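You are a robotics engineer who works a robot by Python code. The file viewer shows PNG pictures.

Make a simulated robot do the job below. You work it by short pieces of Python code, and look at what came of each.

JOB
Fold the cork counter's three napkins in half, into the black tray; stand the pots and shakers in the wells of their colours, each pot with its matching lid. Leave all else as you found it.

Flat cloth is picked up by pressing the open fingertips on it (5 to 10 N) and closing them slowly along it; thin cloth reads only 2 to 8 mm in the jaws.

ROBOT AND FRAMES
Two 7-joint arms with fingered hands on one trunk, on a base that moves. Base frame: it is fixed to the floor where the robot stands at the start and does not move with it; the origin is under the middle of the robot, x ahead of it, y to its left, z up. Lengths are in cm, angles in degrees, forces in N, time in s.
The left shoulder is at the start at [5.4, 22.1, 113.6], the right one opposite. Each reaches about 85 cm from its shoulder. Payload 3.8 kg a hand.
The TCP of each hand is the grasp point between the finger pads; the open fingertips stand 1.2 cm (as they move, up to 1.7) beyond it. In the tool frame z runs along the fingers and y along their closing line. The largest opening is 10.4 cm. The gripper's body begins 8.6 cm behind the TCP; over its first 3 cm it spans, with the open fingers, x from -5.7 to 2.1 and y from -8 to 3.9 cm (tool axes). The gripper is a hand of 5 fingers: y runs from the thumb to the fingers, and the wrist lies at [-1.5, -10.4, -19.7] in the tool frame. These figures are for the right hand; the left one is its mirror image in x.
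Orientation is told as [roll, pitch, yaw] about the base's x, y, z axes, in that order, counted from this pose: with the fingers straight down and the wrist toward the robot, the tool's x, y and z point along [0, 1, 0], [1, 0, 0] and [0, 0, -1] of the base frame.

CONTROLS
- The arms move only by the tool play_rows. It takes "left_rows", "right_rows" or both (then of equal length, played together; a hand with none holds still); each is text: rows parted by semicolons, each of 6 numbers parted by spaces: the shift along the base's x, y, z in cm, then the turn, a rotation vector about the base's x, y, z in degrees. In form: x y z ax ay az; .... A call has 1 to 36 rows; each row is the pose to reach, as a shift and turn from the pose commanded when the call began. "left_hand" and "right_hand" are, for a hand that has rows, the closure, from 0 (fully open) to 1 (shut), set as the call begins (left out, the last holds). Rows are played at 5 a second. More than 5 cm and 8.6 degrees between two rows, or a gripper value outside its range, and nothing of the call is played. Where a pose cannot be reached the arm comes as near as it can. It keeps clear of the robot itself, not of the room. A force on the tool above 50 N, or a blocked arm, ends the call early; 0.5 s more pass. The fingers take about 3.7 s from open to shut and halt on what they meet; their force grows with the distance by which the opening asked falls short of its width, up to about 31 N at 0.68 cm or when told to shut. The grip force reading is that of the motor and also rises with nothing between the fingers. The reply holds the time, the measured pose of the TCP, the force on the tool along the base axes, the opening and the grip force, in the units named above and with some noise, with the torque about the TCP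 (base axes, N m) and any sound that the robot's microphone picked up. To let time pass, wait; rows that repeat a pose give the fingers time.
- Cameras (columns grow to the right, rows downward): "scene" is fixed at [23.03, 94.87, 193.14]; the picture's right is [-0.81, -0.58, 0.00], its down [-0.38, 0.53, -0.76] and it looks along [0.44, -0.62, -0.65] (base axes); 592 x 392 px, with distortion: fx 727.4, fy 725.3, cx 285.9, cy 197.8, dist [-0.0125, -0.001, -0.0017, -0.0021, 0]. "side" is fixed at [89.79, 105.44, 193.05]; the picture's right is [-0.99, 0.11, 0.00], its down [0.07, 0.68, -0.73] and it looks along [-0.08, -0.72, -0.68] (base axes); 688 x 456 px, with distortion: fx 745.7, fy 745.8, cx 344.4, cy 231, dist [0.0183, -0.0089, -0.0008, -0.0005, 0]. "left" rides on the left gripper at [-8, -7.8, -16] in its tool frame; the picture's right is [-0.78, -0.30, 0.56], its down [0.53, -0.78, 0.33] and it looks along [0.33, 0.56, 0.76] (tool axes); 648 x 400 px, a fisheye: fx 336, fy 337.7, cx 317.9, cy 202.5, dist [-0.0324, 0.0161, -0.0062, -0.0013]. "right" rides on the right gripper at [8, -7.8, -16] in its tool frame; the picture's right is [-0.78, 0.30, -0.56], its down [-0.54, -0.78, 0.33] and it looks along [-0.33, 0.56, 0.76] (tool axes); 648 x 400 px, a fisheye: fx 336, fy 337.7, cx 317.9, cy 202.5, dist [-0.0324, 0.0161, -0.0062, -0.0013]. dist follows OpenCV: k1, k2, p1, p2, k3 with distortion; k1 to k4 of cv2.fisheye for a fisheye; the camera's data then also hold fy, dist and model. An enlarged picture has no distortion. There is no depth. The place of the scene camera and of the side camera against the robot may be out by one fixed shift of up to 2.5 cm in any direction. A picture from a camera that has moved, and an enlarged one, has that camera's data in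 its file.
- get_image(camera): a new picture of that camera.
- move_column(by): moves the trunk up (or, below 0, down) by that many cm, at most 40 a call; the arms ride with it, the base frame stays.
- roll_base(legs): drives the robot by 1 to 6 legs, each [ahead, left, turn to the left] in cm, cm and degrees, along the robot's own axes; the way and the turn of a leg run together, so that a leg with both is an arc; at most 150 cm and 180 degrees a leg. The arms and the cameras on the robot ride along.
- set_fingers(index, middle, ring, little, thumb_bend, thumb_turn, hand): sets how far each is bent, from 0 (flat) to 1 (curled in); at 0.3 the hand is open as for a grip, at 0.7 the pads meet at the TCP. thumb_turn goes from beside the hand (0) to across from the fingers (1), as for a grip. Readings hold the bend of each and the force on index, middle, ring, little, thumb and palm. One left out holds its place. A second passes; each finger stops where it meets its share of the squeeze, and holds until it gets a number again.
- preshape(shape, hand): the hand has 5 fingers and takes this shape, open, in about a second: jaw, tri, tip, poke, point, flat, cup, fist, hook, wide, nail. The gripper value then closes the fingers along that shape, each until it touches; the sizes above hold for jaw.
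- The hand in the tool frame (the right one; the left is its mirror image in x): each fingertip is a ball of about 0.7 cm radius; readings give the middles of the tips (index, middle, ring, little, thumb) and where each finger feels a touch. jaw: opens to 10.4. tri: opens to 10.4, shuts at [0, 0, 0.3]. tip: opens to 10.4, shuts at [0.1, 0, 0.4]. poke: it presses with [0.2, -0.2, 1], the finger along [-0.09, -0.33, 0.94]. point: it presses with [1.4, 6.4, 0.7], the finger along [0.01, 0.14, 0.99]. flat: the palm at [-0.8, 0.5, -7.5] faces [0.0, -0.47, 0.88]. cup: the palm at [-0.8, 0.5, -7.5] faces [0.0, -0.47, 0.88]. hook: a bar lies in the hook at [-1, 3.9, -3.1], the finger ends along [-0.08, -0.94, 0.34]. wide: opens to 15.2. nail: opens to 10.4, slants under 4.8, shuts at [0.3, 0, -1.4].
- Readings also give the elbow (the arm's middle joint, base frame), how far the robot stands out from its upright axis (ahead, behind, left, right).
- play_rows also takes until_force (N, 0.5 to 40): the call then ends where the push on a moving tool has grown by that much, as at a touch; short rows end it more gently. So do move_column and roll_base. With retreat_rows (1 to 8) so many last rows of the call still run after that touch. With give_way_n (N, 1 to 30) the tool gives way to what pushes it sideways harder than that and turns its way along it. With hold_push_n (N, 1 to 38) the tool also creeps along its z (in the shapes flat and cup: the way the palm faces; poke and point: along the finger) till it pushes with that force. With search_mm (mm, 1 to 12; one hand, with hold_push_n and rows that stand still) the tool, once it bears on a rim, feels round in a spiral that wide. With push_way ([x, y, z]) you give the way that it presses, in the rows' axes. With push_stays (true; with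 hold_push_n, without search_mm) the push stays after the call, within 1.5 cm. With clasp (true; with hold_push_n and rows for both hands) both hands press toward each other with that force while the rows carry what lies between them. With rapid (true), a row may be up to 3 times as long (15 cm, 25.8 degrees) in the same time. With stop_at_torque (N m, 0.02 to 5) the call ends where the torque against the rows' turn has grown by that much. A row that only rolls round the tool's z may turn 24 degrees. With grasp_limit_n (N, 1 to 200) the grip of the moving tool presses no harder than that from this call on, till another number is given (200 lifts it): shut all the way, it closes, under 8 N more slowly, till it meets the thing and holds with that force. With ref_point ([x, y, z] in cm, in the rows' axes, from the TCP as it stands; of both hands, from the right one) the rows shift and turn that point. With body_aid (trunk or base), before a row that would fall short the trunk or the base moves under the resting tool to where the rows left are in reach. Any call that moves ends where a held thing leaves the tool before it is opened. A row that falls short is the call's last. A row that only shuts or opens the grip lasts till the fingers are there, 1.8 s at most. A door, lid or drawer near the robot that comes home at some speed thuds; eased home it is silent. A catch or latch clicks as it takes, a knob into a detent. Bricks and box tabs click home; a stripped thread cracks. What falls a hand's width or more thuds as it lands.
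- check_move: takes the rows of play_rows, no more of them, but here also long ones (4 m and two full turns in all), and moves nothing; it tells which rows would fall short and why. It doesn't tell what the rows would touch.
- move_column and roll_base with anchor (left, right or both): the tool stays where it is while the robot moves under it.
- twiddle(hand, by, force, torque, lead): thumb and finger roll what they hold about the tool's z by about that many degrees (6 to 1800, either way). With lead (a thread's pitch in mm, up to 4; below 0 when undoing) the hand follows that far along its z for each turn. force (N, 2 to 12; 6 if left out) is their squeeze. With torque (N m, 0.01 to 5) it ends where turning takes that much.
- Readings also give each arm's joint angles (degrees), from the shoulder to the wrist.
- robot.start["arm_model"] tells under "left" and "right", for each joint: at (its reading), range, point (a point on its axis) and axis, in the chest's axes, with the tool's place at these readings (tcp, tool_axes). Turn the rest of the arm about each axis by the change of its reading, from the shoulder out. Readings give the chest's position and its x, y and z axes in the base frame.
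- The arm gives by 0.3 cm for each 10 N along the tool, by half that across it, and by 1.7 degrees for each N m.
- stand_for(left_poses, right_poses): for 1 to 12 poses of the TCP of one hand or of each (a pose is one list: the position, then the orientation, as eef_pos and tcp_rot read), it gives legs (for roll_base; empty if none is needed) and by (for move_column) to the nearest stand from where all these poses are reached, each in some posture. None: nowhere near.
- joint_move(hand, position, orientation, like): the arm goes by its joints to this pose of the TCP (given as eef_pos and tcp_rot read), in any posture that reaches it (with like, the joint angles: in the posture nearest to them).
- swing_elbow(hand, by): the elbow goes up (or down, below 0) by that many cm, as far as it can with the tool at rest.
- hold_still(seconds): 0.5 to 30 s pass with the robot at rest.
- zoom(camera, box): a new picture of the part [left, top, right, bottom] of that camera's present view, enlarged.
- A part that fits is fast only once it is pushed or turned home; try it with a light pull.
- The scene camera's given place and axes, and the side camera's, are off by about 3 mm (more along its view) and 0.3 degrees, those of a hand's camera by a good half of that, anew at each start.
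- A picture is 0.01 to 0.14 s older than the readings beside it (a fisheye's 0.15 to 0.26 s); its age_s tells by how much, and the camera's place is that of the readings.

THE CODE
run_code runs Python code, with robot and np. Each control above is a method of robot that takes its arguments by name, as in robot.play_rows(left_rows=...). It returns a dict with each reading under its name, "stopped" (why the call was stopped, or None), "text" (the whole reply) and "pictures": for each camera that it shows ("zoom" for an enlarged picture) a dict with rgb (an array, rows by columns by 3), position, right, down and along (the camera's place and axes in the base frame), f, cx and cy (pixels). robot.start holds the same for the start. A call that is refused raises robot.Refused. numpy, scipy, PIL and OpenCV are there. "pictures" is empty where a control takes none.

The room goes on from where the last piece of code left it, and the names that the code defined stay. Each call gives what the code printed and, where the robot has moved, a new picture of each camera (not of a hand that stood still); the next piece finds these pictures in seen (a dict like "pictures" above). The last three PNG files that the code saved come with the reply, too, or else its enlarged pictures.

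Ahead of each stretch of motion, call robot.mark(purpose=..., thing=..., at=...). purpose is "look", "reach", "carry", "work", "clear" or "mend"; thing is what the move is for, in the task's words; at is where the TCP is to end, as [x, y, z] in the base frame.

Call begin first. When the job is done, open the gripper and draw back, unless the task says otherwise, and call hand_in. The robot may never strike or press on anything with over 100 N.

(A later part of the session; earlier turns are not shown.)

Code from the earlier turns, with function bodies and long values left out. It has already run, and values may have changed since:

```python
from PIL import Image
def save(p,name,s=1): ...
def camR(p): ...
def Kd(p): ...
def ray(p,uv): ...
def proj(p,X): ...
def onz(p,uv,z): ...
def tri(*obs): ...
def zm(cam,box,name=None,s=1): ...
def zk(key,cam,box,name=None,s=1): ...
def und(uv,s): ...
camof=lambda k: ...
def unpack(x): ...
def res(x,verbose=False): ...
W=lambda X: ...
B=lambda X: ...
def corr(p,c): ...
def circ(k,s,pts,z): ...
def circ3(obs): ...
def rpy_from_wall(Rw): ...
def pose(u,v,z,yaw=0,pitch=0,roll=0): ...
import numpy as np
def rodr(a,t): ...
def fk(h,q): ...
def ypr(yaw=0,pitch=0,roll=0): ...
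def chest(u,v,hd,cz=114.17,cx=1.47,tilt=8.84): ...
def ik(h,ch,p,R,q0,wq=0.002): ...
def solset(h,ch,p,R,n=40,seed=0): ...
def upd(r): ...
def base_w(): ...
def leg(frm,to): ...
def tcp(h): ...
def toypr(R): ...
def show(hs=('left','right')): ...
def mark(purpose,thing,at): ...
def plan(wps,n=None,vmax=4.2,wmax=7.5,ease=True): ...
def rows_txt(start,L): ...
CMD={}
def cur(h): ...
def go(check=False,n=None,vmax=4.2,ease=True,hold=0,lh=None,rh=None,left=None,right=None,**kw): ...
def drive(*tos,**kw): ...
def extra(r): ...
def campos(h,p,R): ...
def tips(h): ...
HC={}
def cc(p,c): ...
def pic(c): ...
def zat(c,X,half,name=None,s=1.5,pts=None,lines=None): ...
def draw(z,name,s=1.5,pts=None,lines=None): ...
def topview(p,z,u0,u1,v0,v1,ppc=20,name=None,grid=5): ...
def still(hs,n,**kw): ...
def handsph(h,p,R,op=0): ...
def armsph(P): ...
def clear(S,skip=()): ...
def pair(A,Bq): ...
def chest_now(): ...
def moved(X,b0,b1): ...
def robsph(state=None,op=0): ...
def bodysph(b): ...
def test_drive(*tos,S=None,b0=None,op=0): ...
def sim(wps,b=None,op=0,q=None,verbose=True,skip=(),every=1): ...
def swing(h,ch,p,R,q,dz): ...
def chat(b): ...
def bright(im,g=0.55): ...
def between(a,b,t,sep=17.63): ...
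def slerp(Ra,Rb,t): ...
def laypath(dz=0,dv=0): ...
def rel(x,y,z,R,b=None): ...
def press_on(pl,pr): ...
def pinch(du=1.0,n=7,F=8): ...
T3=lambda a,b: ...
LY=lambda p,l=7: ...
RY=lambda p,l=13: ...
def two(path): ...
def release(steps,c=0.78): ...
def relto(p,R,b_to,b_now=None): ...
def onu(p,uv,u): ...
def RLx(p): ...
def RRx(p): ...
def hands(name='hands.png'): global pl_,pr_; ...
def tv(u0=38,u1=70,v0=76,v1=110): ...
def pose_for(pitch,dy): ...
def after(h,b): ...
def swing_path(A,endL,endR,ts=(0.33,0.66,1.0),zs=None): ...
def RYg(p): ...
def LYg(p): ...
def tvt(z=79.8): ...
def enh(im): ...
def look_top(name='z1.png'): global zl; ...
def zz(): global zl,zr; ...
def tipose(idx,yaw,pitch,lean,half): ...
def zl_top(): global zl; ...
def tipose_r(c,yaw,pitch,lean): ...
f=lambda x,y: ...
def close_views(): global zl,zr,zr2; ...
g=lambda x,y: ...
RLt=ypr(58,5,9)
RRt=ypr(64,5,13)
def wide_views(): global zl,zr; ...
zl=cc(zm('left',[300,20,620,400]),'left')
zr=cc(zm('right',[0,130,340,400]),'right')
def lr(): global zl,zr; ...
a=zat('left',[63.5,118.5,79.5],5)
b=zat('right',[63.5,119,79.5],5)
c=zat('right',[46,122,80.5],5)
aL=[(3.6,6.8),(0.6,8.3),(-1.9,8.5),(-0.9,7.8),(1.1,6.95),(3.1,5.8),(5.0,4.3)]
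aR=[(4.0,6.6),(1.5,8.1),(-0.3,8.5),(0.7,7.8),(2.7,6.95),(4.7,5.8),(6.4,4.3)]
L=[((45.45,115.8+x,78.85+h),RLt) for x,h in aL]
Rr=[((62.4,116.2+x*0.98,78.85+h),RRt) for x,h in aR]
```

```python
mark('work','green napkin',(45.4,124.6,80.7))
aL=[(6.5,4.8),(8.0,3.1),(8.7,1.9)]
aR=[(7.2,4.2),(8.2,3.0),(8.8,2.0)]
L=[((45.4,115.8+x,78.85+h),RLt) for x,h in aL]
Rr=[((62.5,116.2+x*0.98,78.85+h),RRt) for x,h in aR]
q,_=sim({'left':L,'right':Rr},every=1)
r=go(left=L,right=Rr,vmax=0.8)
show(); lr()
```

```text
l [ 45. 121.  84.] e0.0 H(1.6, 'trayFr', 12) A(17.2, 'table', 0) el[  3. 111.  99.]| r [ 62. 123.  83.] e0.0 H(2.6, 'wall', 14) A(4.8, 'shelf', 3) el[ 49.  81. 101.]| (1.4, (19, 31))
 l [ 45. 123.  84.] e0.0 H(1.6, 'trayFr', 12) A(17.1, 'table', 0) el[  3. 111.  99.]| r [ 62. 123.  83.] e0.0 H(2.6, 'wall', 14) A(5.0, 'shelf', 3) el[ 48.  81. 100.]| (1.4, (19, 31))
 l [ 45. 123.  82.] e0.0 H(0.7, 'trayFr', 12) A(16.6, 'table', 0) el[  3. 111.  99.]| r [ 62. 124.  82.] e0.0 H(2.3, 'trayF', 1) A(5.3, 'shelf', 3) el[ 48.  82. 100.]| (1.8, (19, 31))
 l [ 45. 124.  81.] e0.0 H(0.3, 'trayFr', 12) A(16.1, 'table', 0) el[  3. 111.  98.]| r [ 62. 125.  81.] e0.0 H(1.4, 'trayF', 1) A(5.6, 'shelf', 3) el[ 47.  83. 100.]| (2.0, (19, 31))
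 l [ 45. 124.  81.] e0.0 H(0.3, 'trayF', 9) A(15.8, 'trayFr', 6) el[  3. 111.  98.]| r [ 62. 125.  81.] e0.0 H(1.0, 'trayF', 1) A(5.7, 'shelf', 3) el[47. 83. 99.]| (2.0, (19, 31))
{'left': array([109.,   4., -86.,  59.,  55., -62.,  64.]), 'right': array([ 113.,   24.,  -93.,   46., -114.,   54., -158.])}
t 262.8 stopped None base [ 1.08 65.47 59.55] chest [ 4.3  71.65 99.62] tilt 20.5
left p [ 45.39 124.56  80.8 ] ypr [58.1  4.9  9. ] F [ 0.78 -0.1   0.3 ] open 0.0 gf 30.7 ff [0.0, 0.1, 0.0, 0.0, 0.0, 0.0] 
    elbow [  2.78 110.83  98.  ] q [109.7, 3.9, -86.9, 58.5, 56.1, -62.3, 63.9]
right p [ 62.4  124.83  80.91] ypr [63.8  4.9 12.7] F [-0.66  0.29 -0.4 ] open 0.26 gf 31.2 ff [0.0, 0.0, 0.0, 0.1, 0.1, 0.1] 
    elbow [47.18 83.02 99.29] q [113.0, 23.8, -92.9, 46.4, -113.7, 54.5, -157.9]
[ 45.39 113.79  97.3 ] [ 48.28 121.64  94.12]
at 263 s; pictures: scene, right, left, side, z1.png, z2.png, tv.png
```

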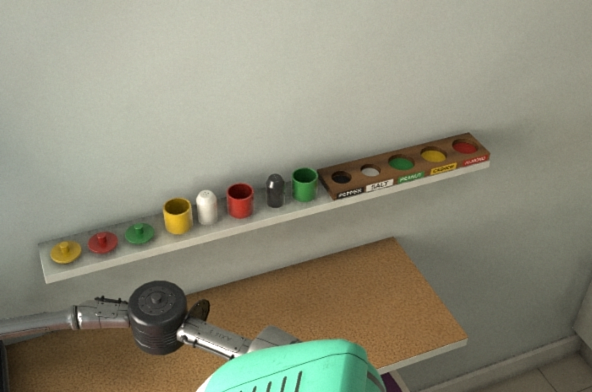

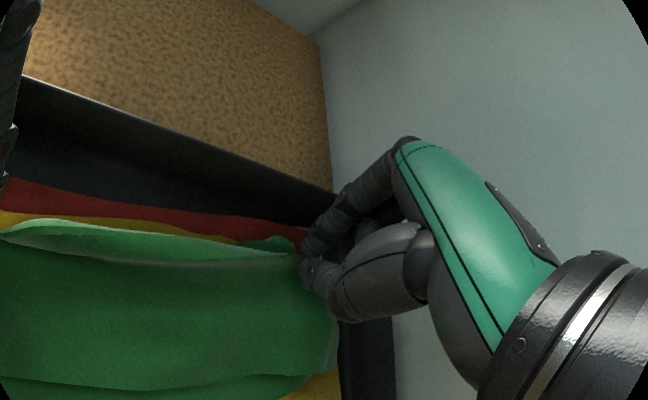

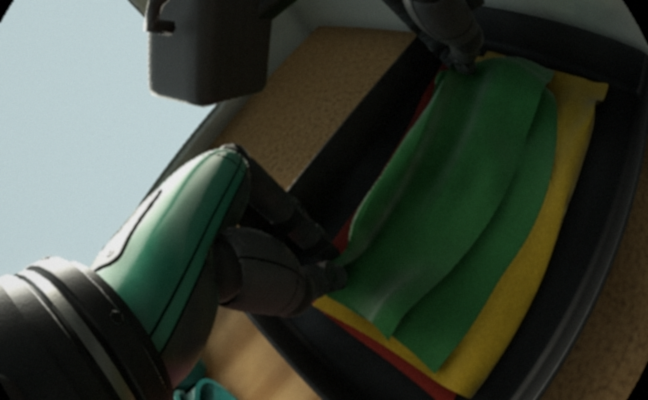

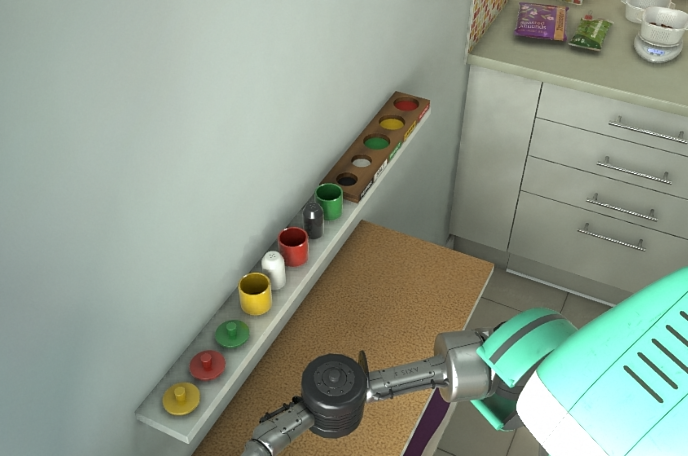

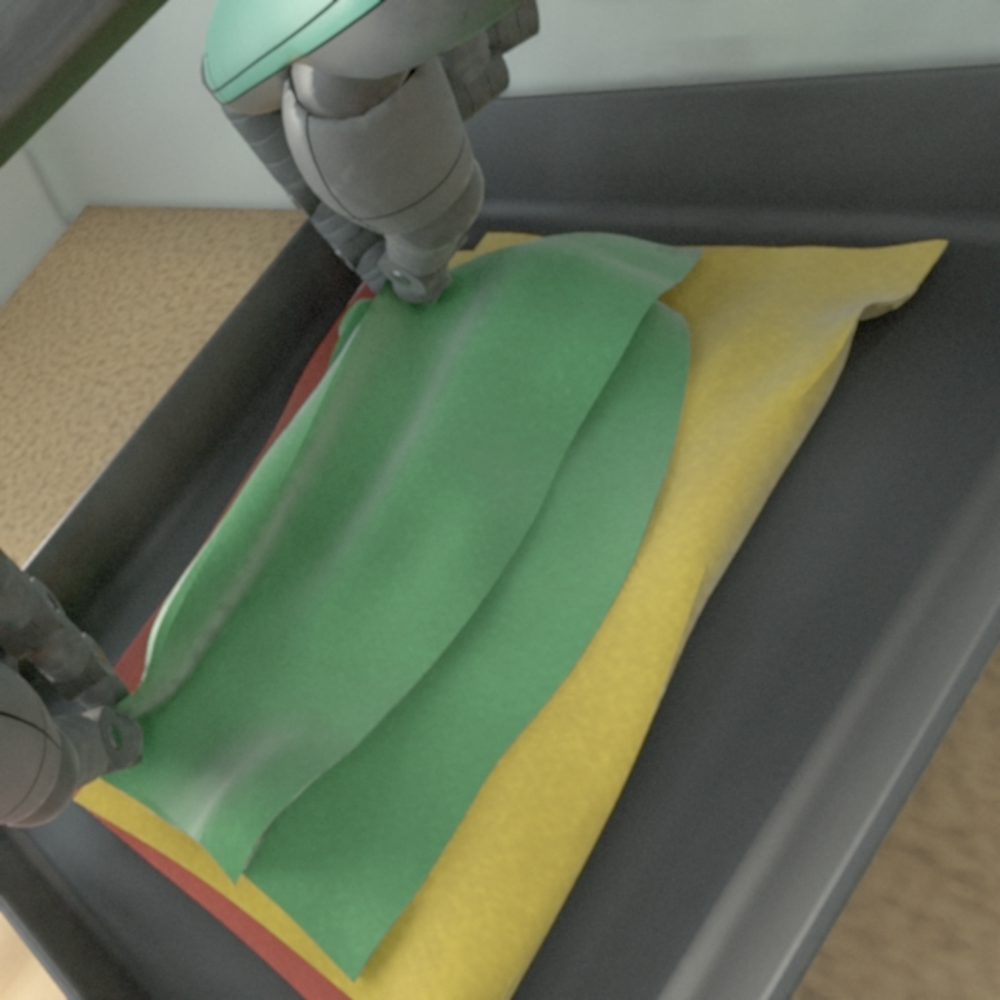

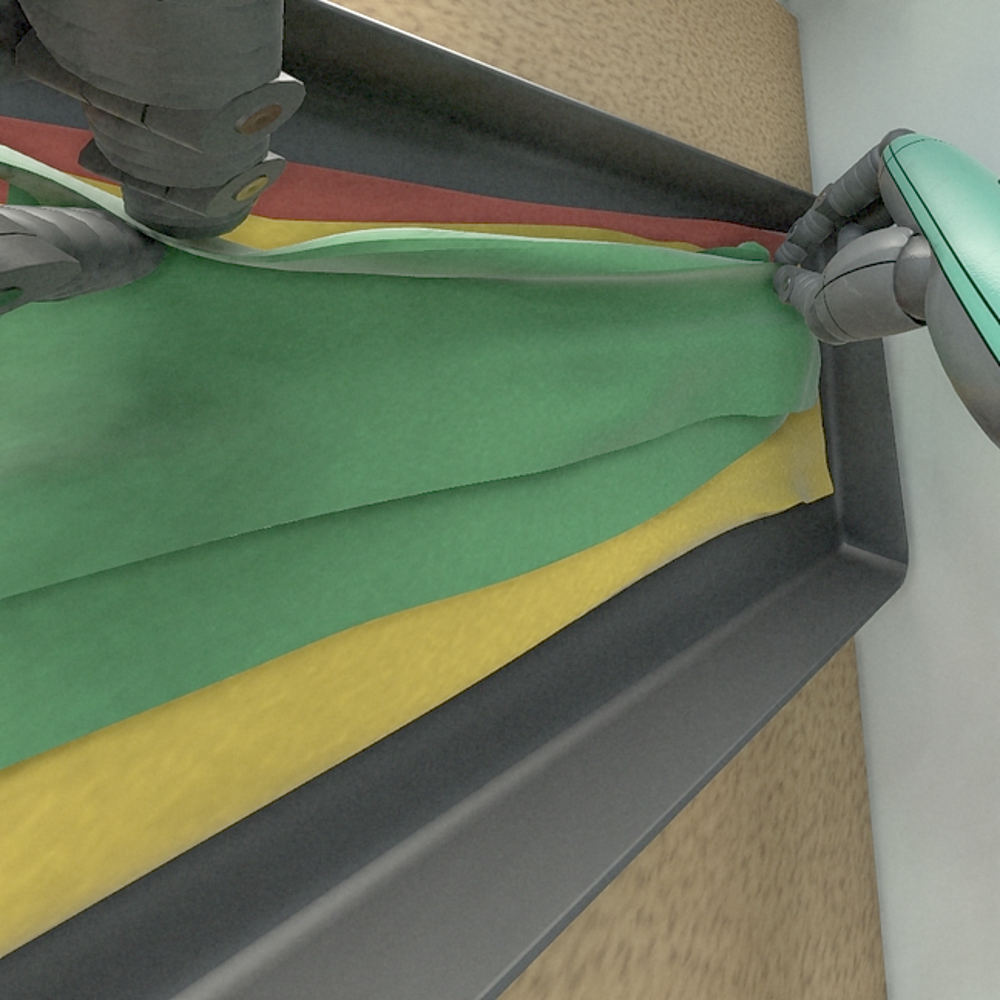

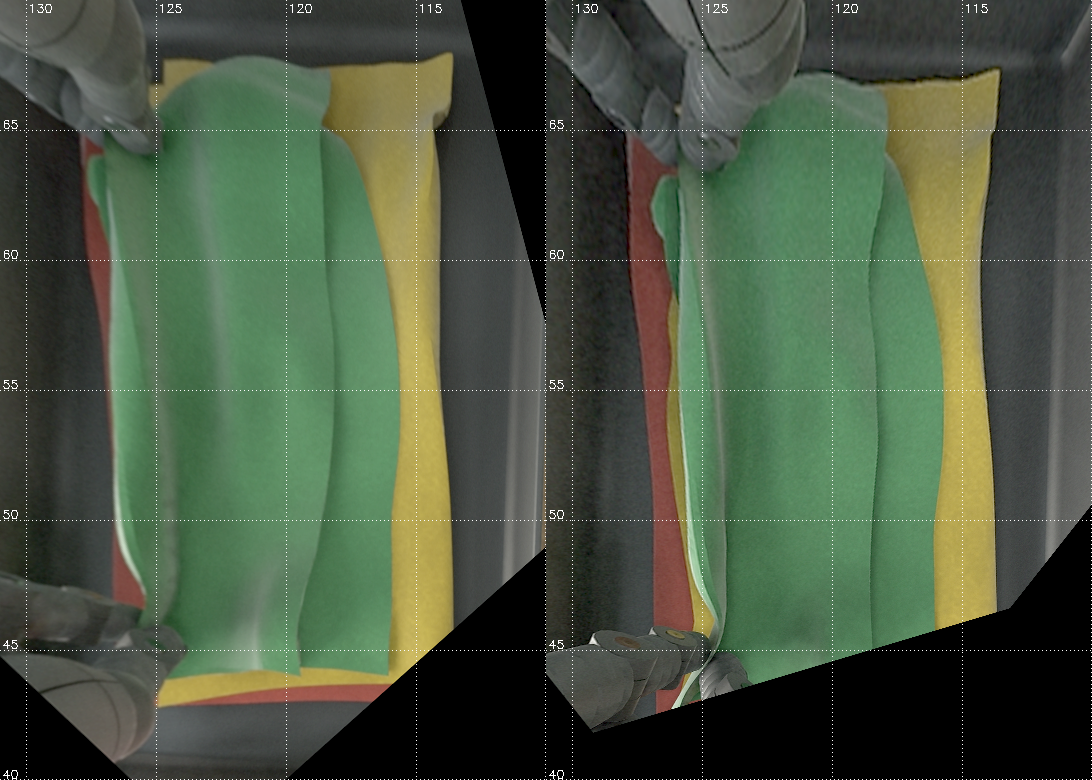

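```python
mark('mend','green napkin',(45.4,122.8,80.6))
aL=[(6.3,5.0),(2.8,7.4),(-0.9,8.2),(0.0,7.7),(2.0,6.8),(4.0,5.6),(5.8,4.1),(6.7,2.6),(6.9,1.8)]
aR=[(6.6,4.9),(3.6,7.2),(0.4,8.2),(1.3,7.7),(3.3,6.8),(5.3,5.6),(6.9,4.2),(7.7,2.7),(7.9,1.9)]
L=[((45.45,115.8+x,78.85+h),RLt) for x,h in aL]
Rr=[((62.45,116.2+x*0.98,78.85+h),RRt) for x,h in aR]
q,_=sim({'left':L,'right':Rr},every=3)
r=go(left=L,right=Rr,vmax=1.2)
show(); lr()
```

```text
l [ 45. 124.  82.] e0.0 H(0.4, 'trayFr', 12) A(16.4, 'table', 0) el[  3. 111.  98.]| r [ 62. 124.  82.] e0.0 H(1.9, 'trayF', 1) A(5.4, 'shelf', 3) el[ 48.  82. 100.]| (2.0, (19, 31))
 l [ 45. 119.  86.] e0.0 H(3.8, 'trayFr', 8) A(18.6, 'table', 0) el[  3. 111. 101.]| r [ 62. 120.  86.] e0.0 H(2.6, 'wall', 14) A(4.1, 'shelf', 4) el[ 51.  78. 102.]| (1.5, (19, 31))
 l [ 45. 117.  86.] e0.0 H(3.6, 'trayFr', 8) A(18.6, 'table', 0) el[  3. 111. 101.]| r [ 62. 119.  86.] e0.0 H(2.6, 'wall', 14) A(3.9, 'shelf', 2) el[ 51.  77. 102.]| (1.5, (19, 31))
 l [ 45. 122.  82.] e0.0 H(0.4, 'trayFr', 12) A(16.5, 'table', 0) el[  3. 111.  98.]| r [ 62. 124.  82.] e0.0 H(2.4, 'trayF', 1) A(5.1, 'shelf', 3) el[ 48.  82. 100.]| (1.6, (19, 31))
 l [ 45. 123.  81.] e0.0 H(0.4, 'trayFr', 12) A(15.7, 'trayFr', 6) el[  3. 111.  98.]| r [ 62. 124.  81.] e0.0 H(1.6, 'counter', 0) A(5.2, 'shelf', 3) el[48. 82. 99.]| (1.6, (19, 31))
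{'left': array([110.,   5., -88.,  63.,  55., -64.,  68.]), 'right': array([ 113.,   27.,  -94.,   51., -115.,   55., -156.])}
t 267.9 stopped None base [ 1.08 65.47 59.55] chest [ 4.29 71.65 99.6 ] tilt 20.5
left p [ 45.42 122.76  80.68] ypr [58.   4.9  9. ] F [0.5  0.32 0.7 ] open 0.0 gf 31.0 ff [0.0, 0.0, 0.0, 0.1, 0.0, 0.1] 
    elbow [  2.54 111.02  98.  ] q [109.6, 4.5, -87.1, 62.6, 54.7, -64.0, 67.2]
right p [ 62.35 124.01  80.75] ypr [63.7  5.  12.7] F [-1.11 -0.12  0.2 ] open 0.26 gf 31.5 ff [0.1, 0.1, 0.0, 0.0, 0.1, 0.0] 
    elbow [48.08 82.04 99.31] q [112.9, 26.4, -92.9, 50.7, -115.0, 55.0, -156.0]
[ 45.39 112.    97.18] [ 48.2  120.81  93.97]
at 268 s; pictures: scene, right, left, side, z1.png, z2.png, tv.png
```

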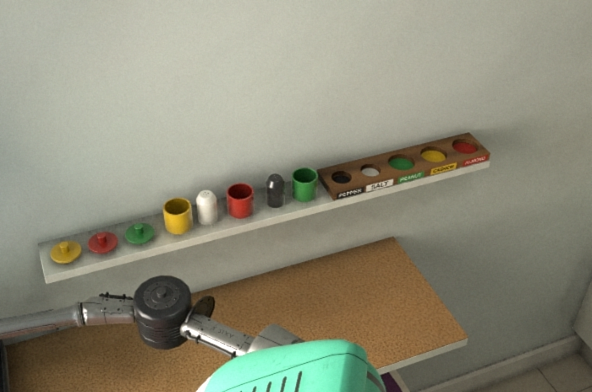

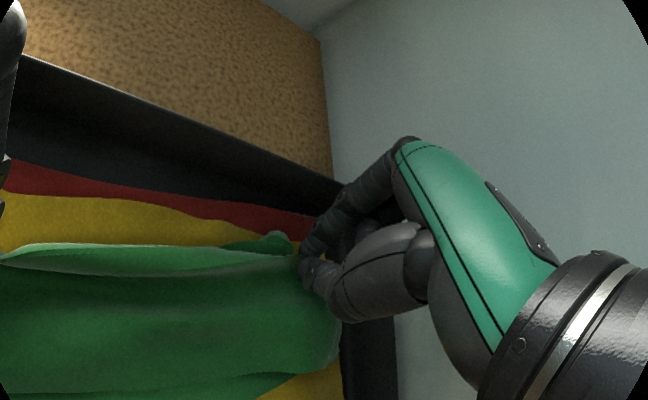

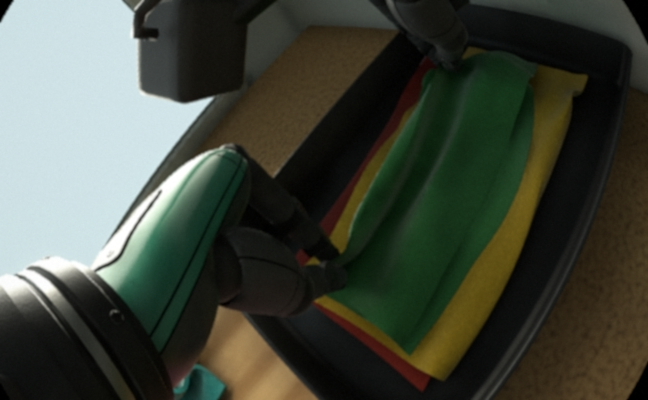

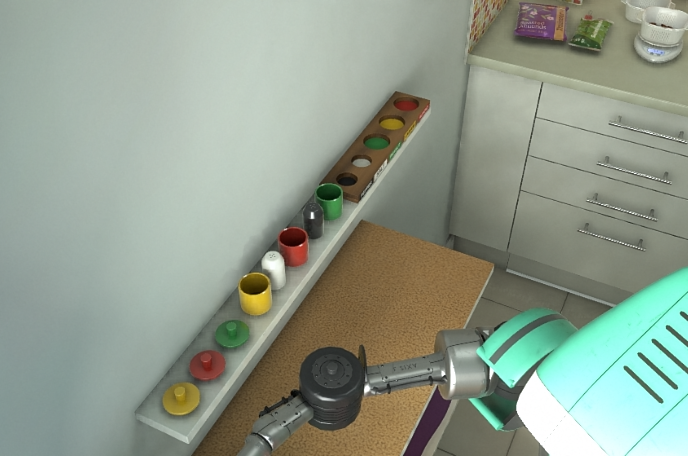

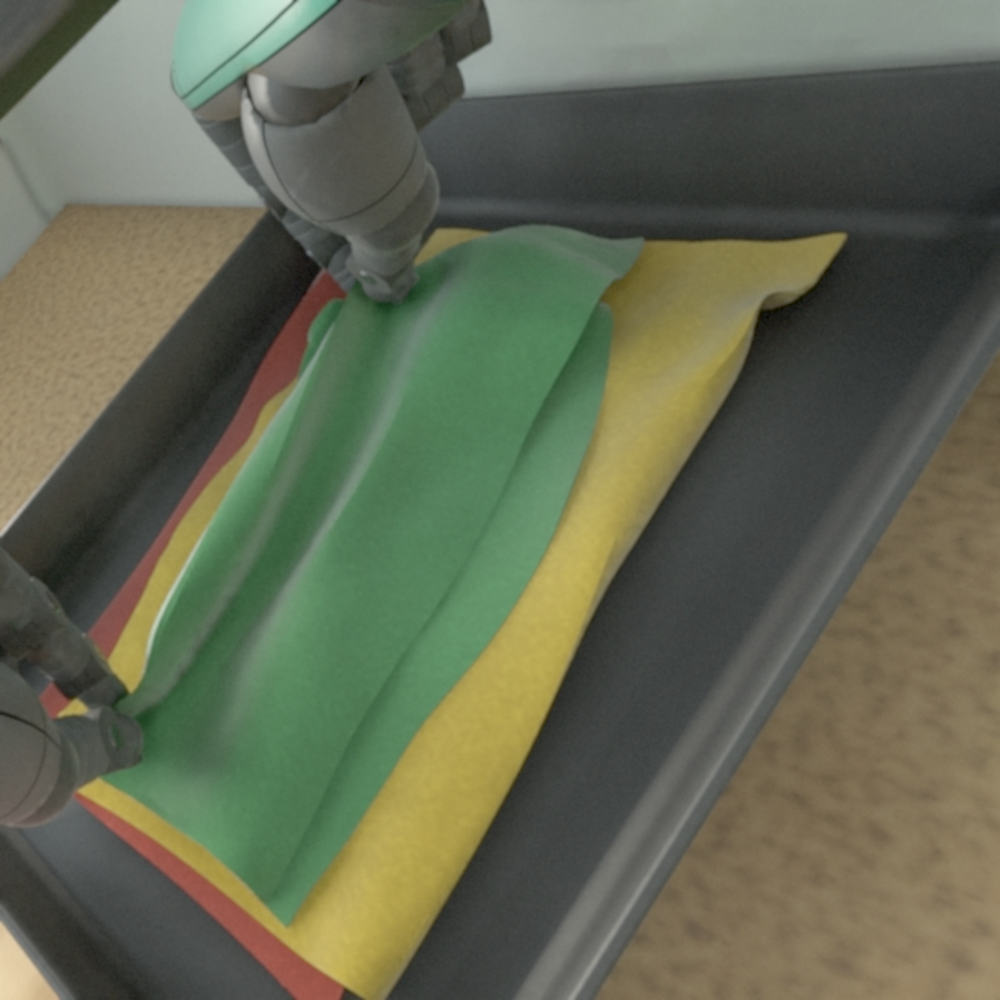

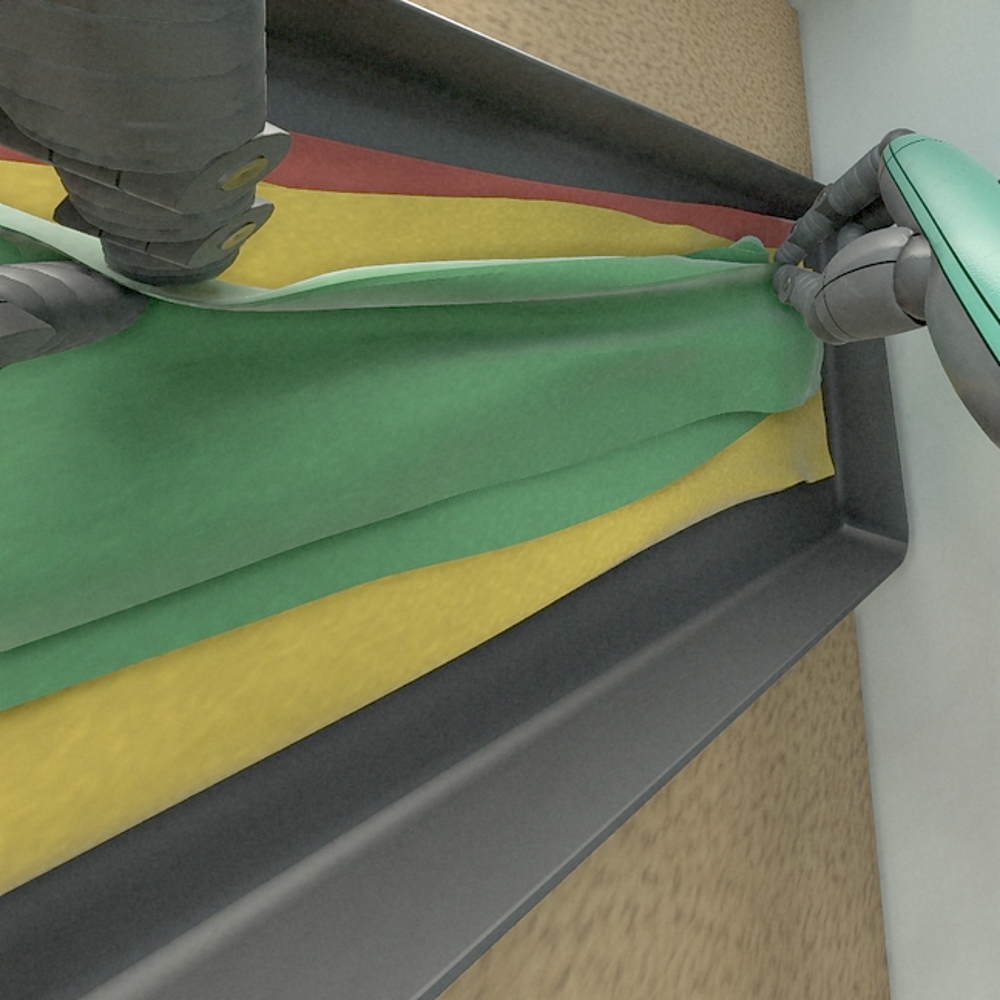

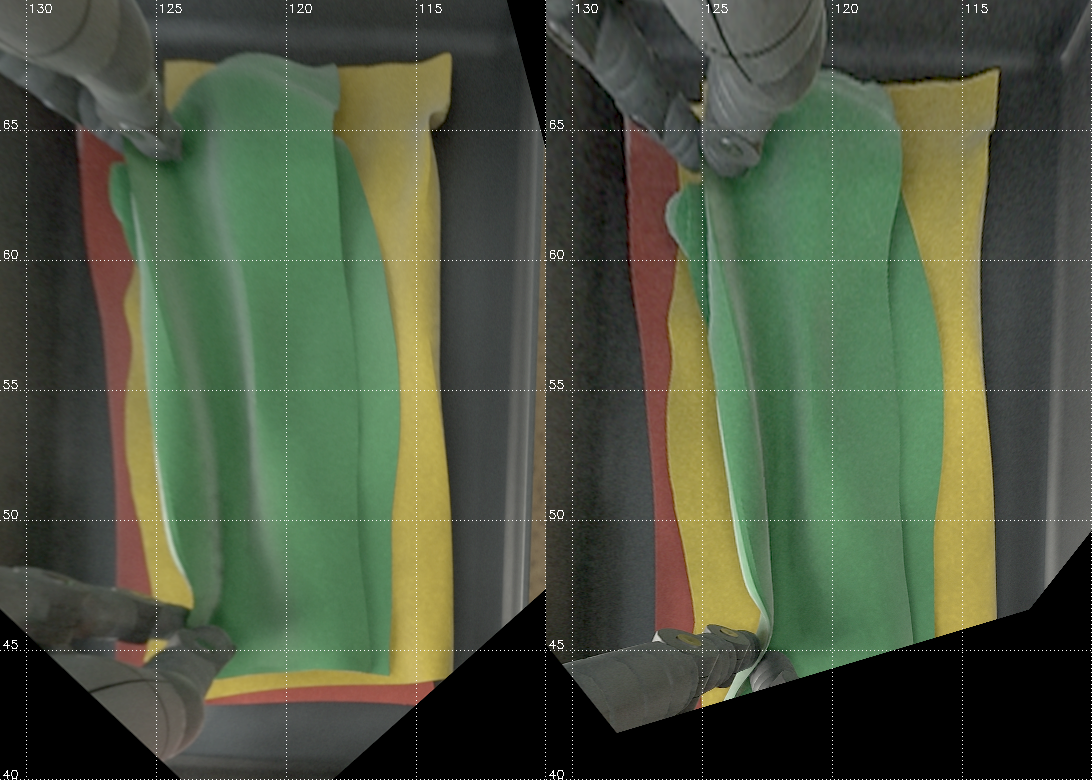

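```python
mark('clear','green napkin',(45.4,125.3,87))
(pl,Rl),(pr,Rr_)=cur('left'),cur('right')
sL=[(0.2,0,0),(0.7,0,0),(1.3,0,0),(1.9,0,0),(2.4,0.1,0),(2.8,0.6,0),(3.0,1.6,0),(3.0,3.2,0),(2.8,5,0),(2.6,6.5,0)]
sR=[(0.1,0,0),(0.4,0,0),(0.8,0,0),(1.2,0,0),(1.5,0.2,0),(1.8,0.8,0),(2.0,1.8,0),(2.0,3.4,0),(1.8,5,0),(1.6,6.5,0)]
oL=[(pl+[du,dv,z],Rl) for dv,z,du in sL]; oR=[(pr+[du,dv,z],Rr_) for dv,z,du in sR]
q,_=sim({'left':oL,'right':oR},op=2.2,every=1)
```

```text
l [ 45. 124.  81.] e0.0 H(0.5, 'trayF', 13) A(15.7, 'trayFr', 6) el[  3. 111.  98.]| r [ 62. 124.  81.] e0.0 H(0.7, 'trayF', 1) A(5.5, 'shelf', 3) el[48. 83. 99.]| (1.8, (19, 31))
 l [ 45. 125.  81.] e0.0 H(-0.8, 'trayF', 12) A(15.9, 'trayFr', 6) el[  3. 111.  98.]| r [ 62. 126.  81.] e0.0 H(-0.0, 'trayF', 1) A(6.3, 'shelf', 3) el[46. 84. 99.]| (2.1, (19, 31))
 l [ 45. 126.  83.] e0.0 H(-0.4, 'trayF', 8) A(16.7, 'table', 0) el[  3. 111.  99.]| r [ 62. 126.  83.] e0.0 H(0.3, 'trayF', 0) A(6.7, 'shelf', 3) el[ 46.  85. 100.]| (2.1, (22, 31))
 l [ 45. 126.  84.] e0.0 H(1.5, 'trayF', 8) A(17.6, 'table', 0) el[  3. 111. 100.]| r [ 62. 126.  85.] e0.0 H(1.8, 'trayF', 0) A(6.8, 'shelf', 3) el[ 46.  85. 101.]| (2.1, (19, 31))
 l [ 45. 125.  86.] e0.0 H(3.3, 'trayF', 8) A(18.4, 'table', 0) el[  3. 110. 100.]| r [ 62. 126.  86.] e0.0 H(2.4, 'wall', 14) A(6.8, 'shelf', 3) el[ 46.  85. 101.]| (2.0, (19, 31))
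 l [ 45. 125.  87.] e0.0 H(4.1, 'trayF', 8) A(18.7, 'table', 7) el[  3. 110. 101.]| r [ 62. 126.  87.] e0.0 H(2.4, 'wall', 14) A(6.9, 'shelf', 3) el[ 46.  84. 102.]| (2.0, (19, 31))
{'left': array([115.,   2., -83.,  54.,  60., -66.,  58.]), 'right': array([ 118.,   20.,  -90.,   39., -111.,   59., -165.])}
at 268 s; pictures: none, as the robot has not moved
```

```python
sL=[(0.2,0,0),(0.7,0,0),(1.3,0,0),(1.9,0,0),(2.3,0.1,0),(2.6,0.6,0),(2.8,1.6,0),(2.8,3.2,0),(2.6,5,0),(2.4,6.5,0)]
sR=[(0.1,0,0),(0.4,0,0),(0.7,0,0),(1.0,0,0),(1.2,0.2,0),(1.4,0.8,0),(1.5,1.8,0),(1.5,3.4,0),(1.4,5,0),(1.2,6.5,0)]
oL=[(pl+[du,dv,z],Rl) for dv,z,du in sL]; oR=[(pr+[du,dv,z],Rr_) for dv,z,du in sR]
r=upd(robot.play_rows(left_rows=rows_txt((pl,Rl),oL),right_rows=rows_txt((pr,Rr_),oR),left_hand=0.78,right_hand=0.78)); CMD.clear()
show(); print(r['text'][-300:])
def lr2():
    global zl,zr
    zl=cc(zm('left',[260,60,600,400]),'left'); zr=cc(zm('right',[0,90,310,400]),'right')
    Image.fromarray(bright(np.asarray(zl['rgb']))).resize((1000,1000),Image.BICUBIC).save('z1.png')
    Image.fromarray(bright(np.asarray(zr['rgb']))).resize((1000,1000),Image.BICUBIC).save('z2.png')
    a_=topview(zl,79.0,40,70,110,131,ppc=26); b_=topview(zr,79.0,40,70,110,131,ppc=26)
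    Image.fromarray(bright(np.hstack([a_,b_]))).save('tv.png')
    print(zl['position'],zr['position'])
lr2()
```

```text
t 270.3 stopped None base [ 1.08 65.47 59.55] chest [ 4.27 71.63 99.71] tilt 20.5
left p [ 45.4  125.17  87.19] ypr [58.1  4.9  9. ] F [ 0.11 -0.17  0.3 ] open 2.26 gf 0.1 ff [0.1, 0.1, 0.0, 0.0, 0.0, 0.0] 
    elbow [  3.35 110.33 100.79] q [114.7, 2.4, -83.1, 54.7, 60.2, -66.4, 58.7]
right p [ 62.39 125.17  87.23] ypr [63.7  4.9 12.7] F [ 0.09  0.41 -0.2 ] open 2.46 gf 0.1 ff [0.0, 0.0, 0.0, 0.0, 0.0, 0.1] 
    elbow [ 46.    83.94 101.89] q [117.7, 20.9, -90.1, 41.3, -110.9, 59.5, -163.4]
joints allow a turn about the tool's z of: [40.0, 0.0]
trunk travel left (down, up): [-8.6, 37.0]
robot x, y, heading: [36.33, 54.48, 26.8]
stands out: [87.0, 36.0, 36.0, 36.0]
chest position: [42.34, 57.93, 99.71]
chest axes: [[0.8368, 0.4216, -0.3494], [-0.45, 0.8931, 0.0], [0.312, 0.1572, 0.937]]
[ 45.37 114.39 103.65] [ 48.26 121.99 100.45]
at 270 s; pictures: scene, right, left, side, z1.png, z2.png, tv.png
```

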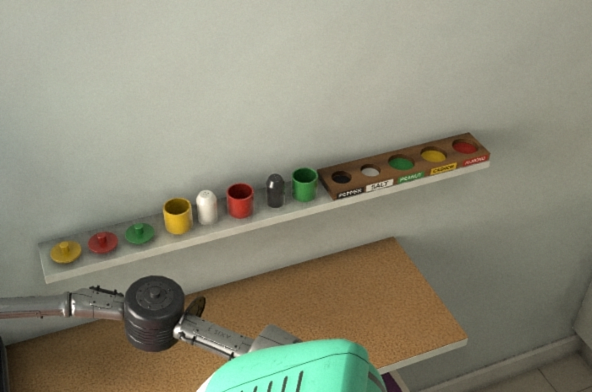

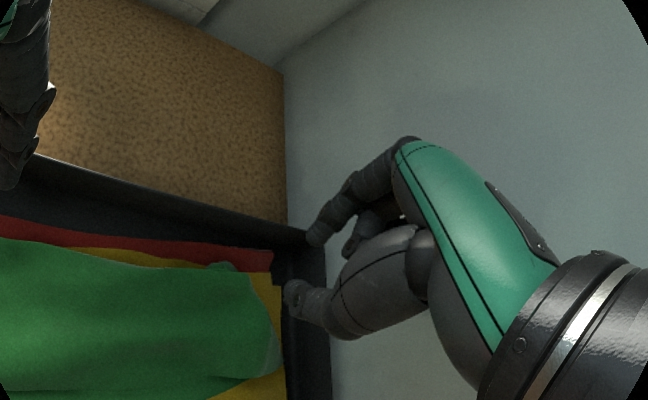

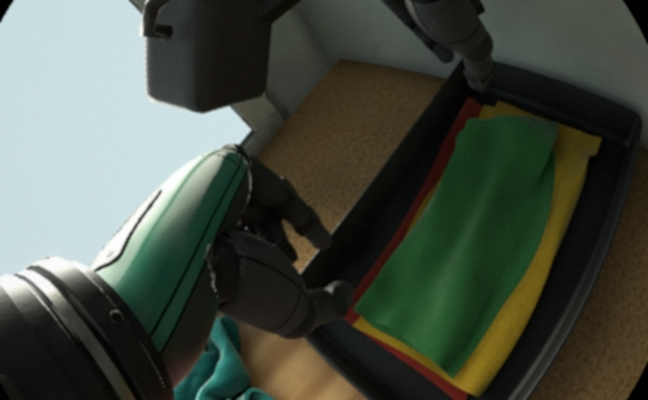

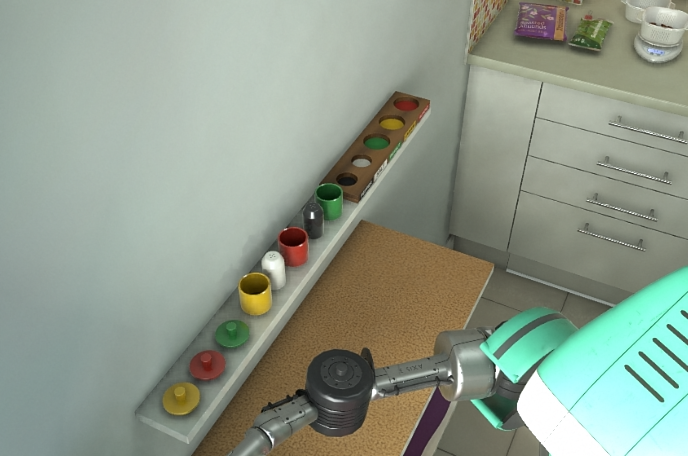

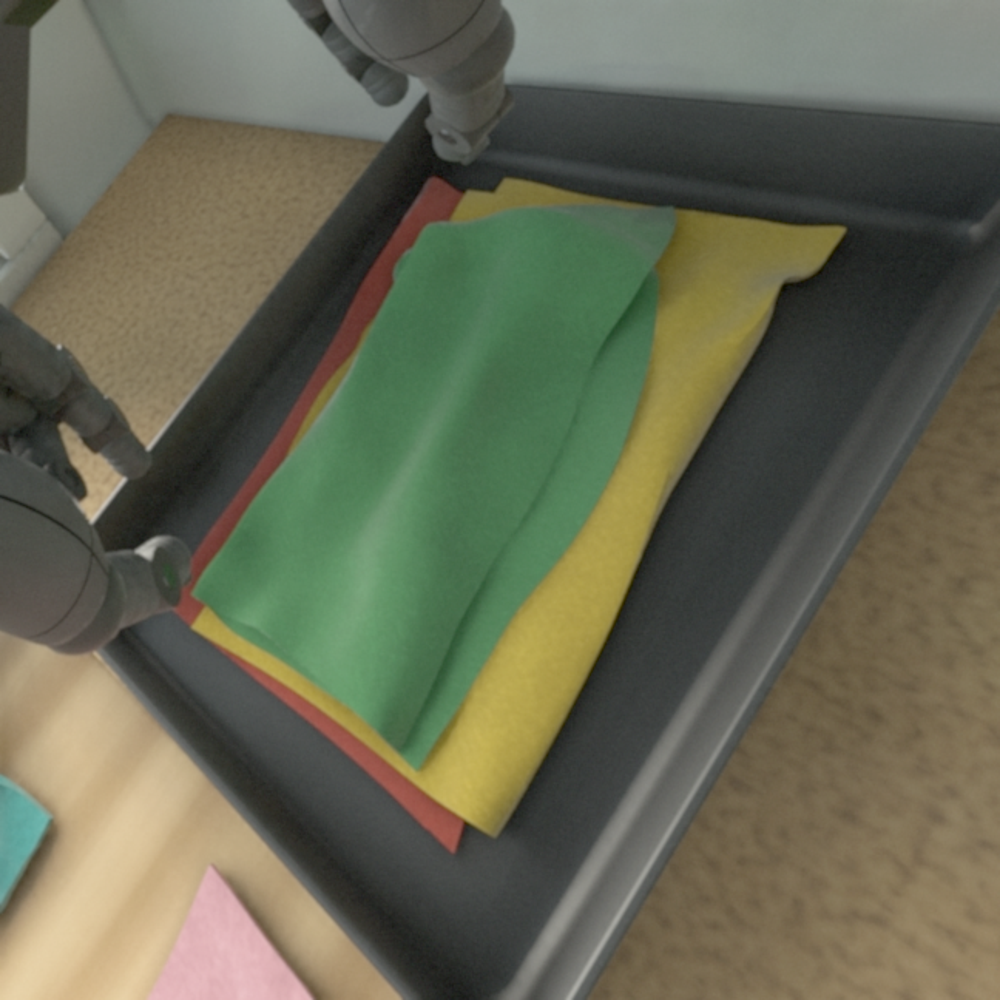

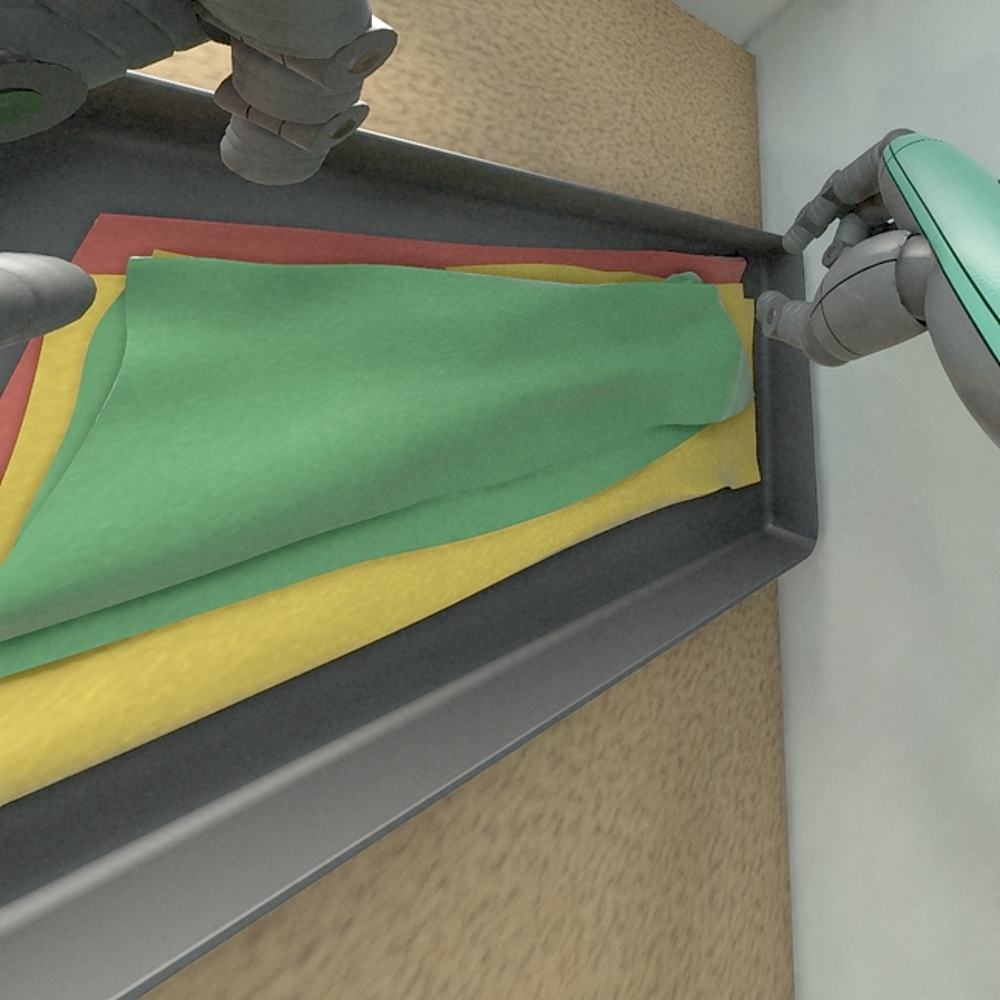

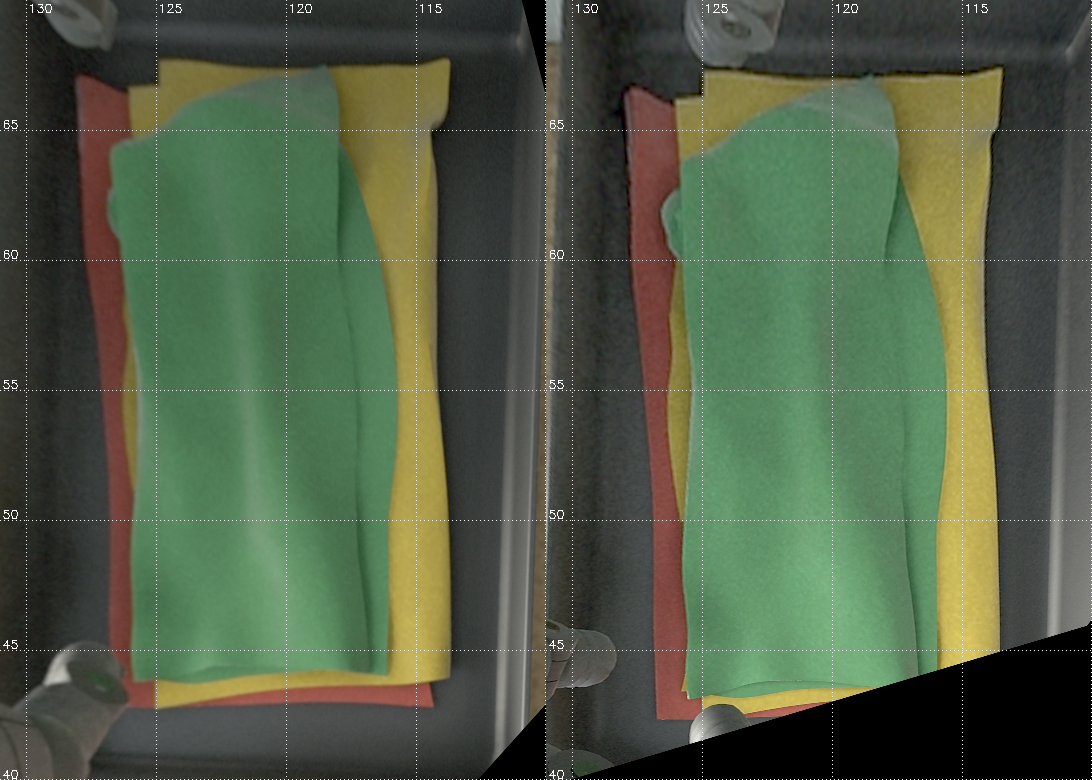

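```python
a=zat('left',[44.2,121,79.2],6); b=zat('right',[64,122,79.5],6); c=zat('left',[64,121.5,79.5],6)
for z,n in((a,'z1.png'),(b,'z2.png'),(c,'z3.png')): Image.fromarray(bright(np.asarray(z['rgb']))).resize((900,900),Image.BICUBIC).save(n)
```

```text
at 270 s; pictures: z1.png, z2.png, z3.png
```

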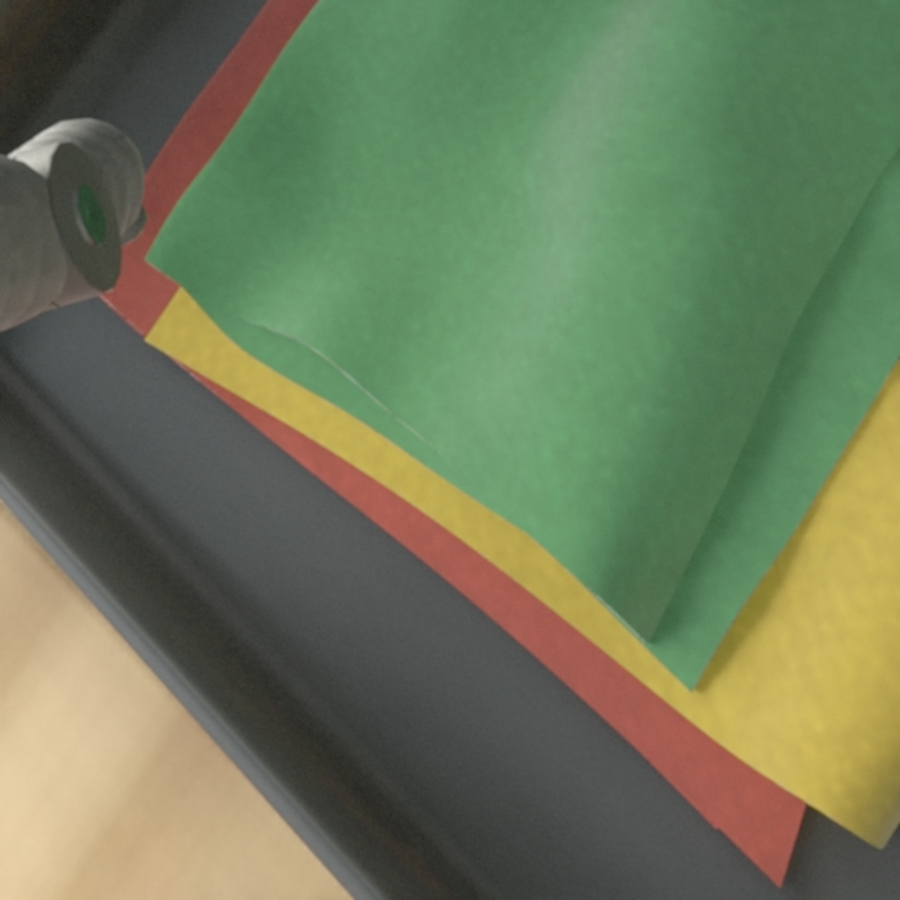

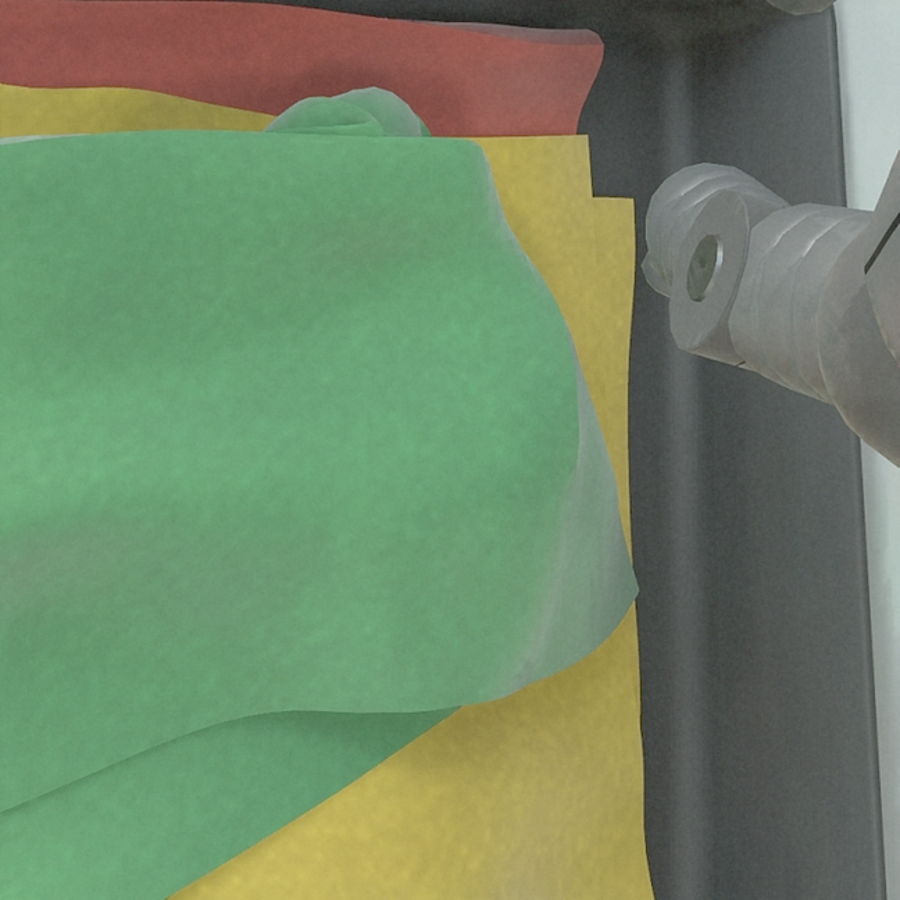

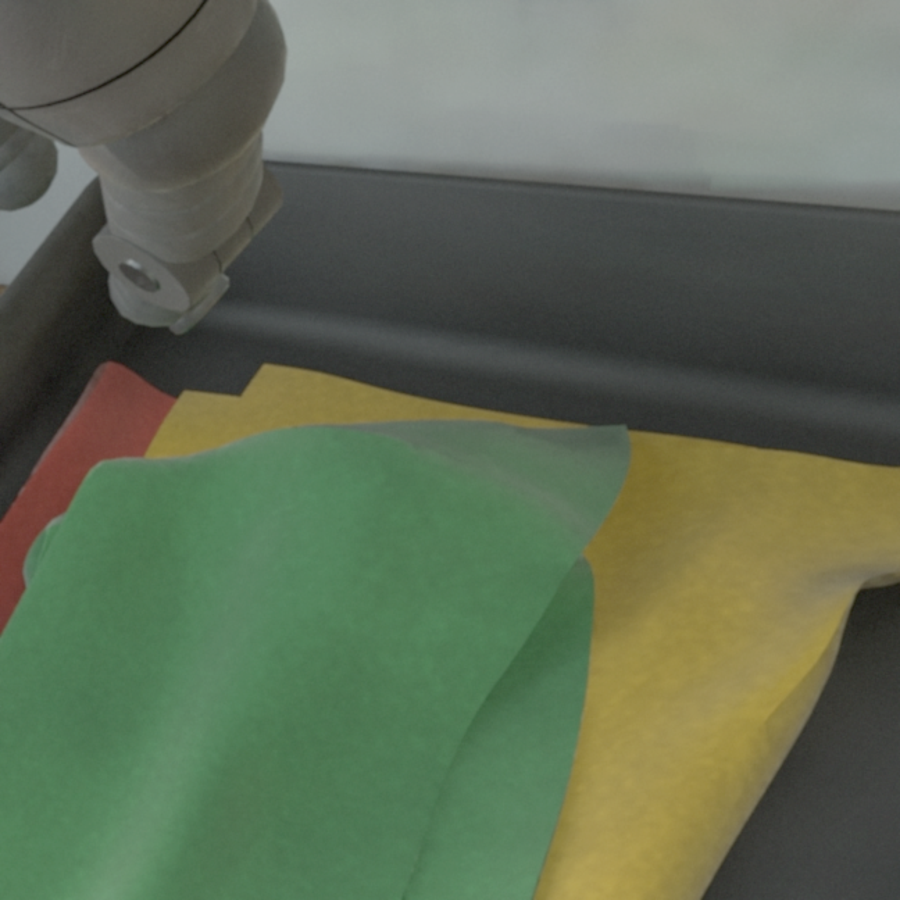

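```python
a=zat('scene',[65,88,103],7); b=zat('side',[65,88,103],7); c=zat('scene',[65,68,105],7)
for z,n in((a,'z1.png'),(b,'z2.png'),(c,'z3.png')):
    im=np.asarray(z['rgb']); Image.fromarray(im.astype(np.uint8)).resize((im.shape[1]*2,im.shape[0]*2),Image.BICUBIC).save(n)
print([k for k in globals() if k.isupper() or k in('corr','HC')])
print(HC)
```

```text
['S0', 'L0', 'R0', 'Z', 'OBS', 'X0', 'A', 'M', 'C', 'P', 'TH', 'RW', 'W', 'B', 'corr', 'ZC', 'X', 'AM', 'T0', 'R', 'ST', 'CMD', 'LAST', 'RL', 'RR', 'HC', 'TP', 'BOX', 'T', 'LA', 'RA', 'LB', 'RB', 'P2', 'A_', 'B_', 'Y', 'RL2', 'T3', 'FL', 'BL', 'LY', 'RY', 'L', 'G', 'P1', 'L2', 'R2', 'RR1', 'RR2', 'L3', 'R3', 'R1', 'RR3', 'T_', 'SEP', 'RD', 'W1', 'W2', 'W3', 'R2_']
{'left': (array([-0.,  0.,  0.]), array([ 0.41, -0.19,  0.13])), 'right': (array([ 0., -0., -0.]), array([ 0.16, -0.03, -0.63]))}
at 270 s; pictures: z1.png, z2.png, z3.png
```

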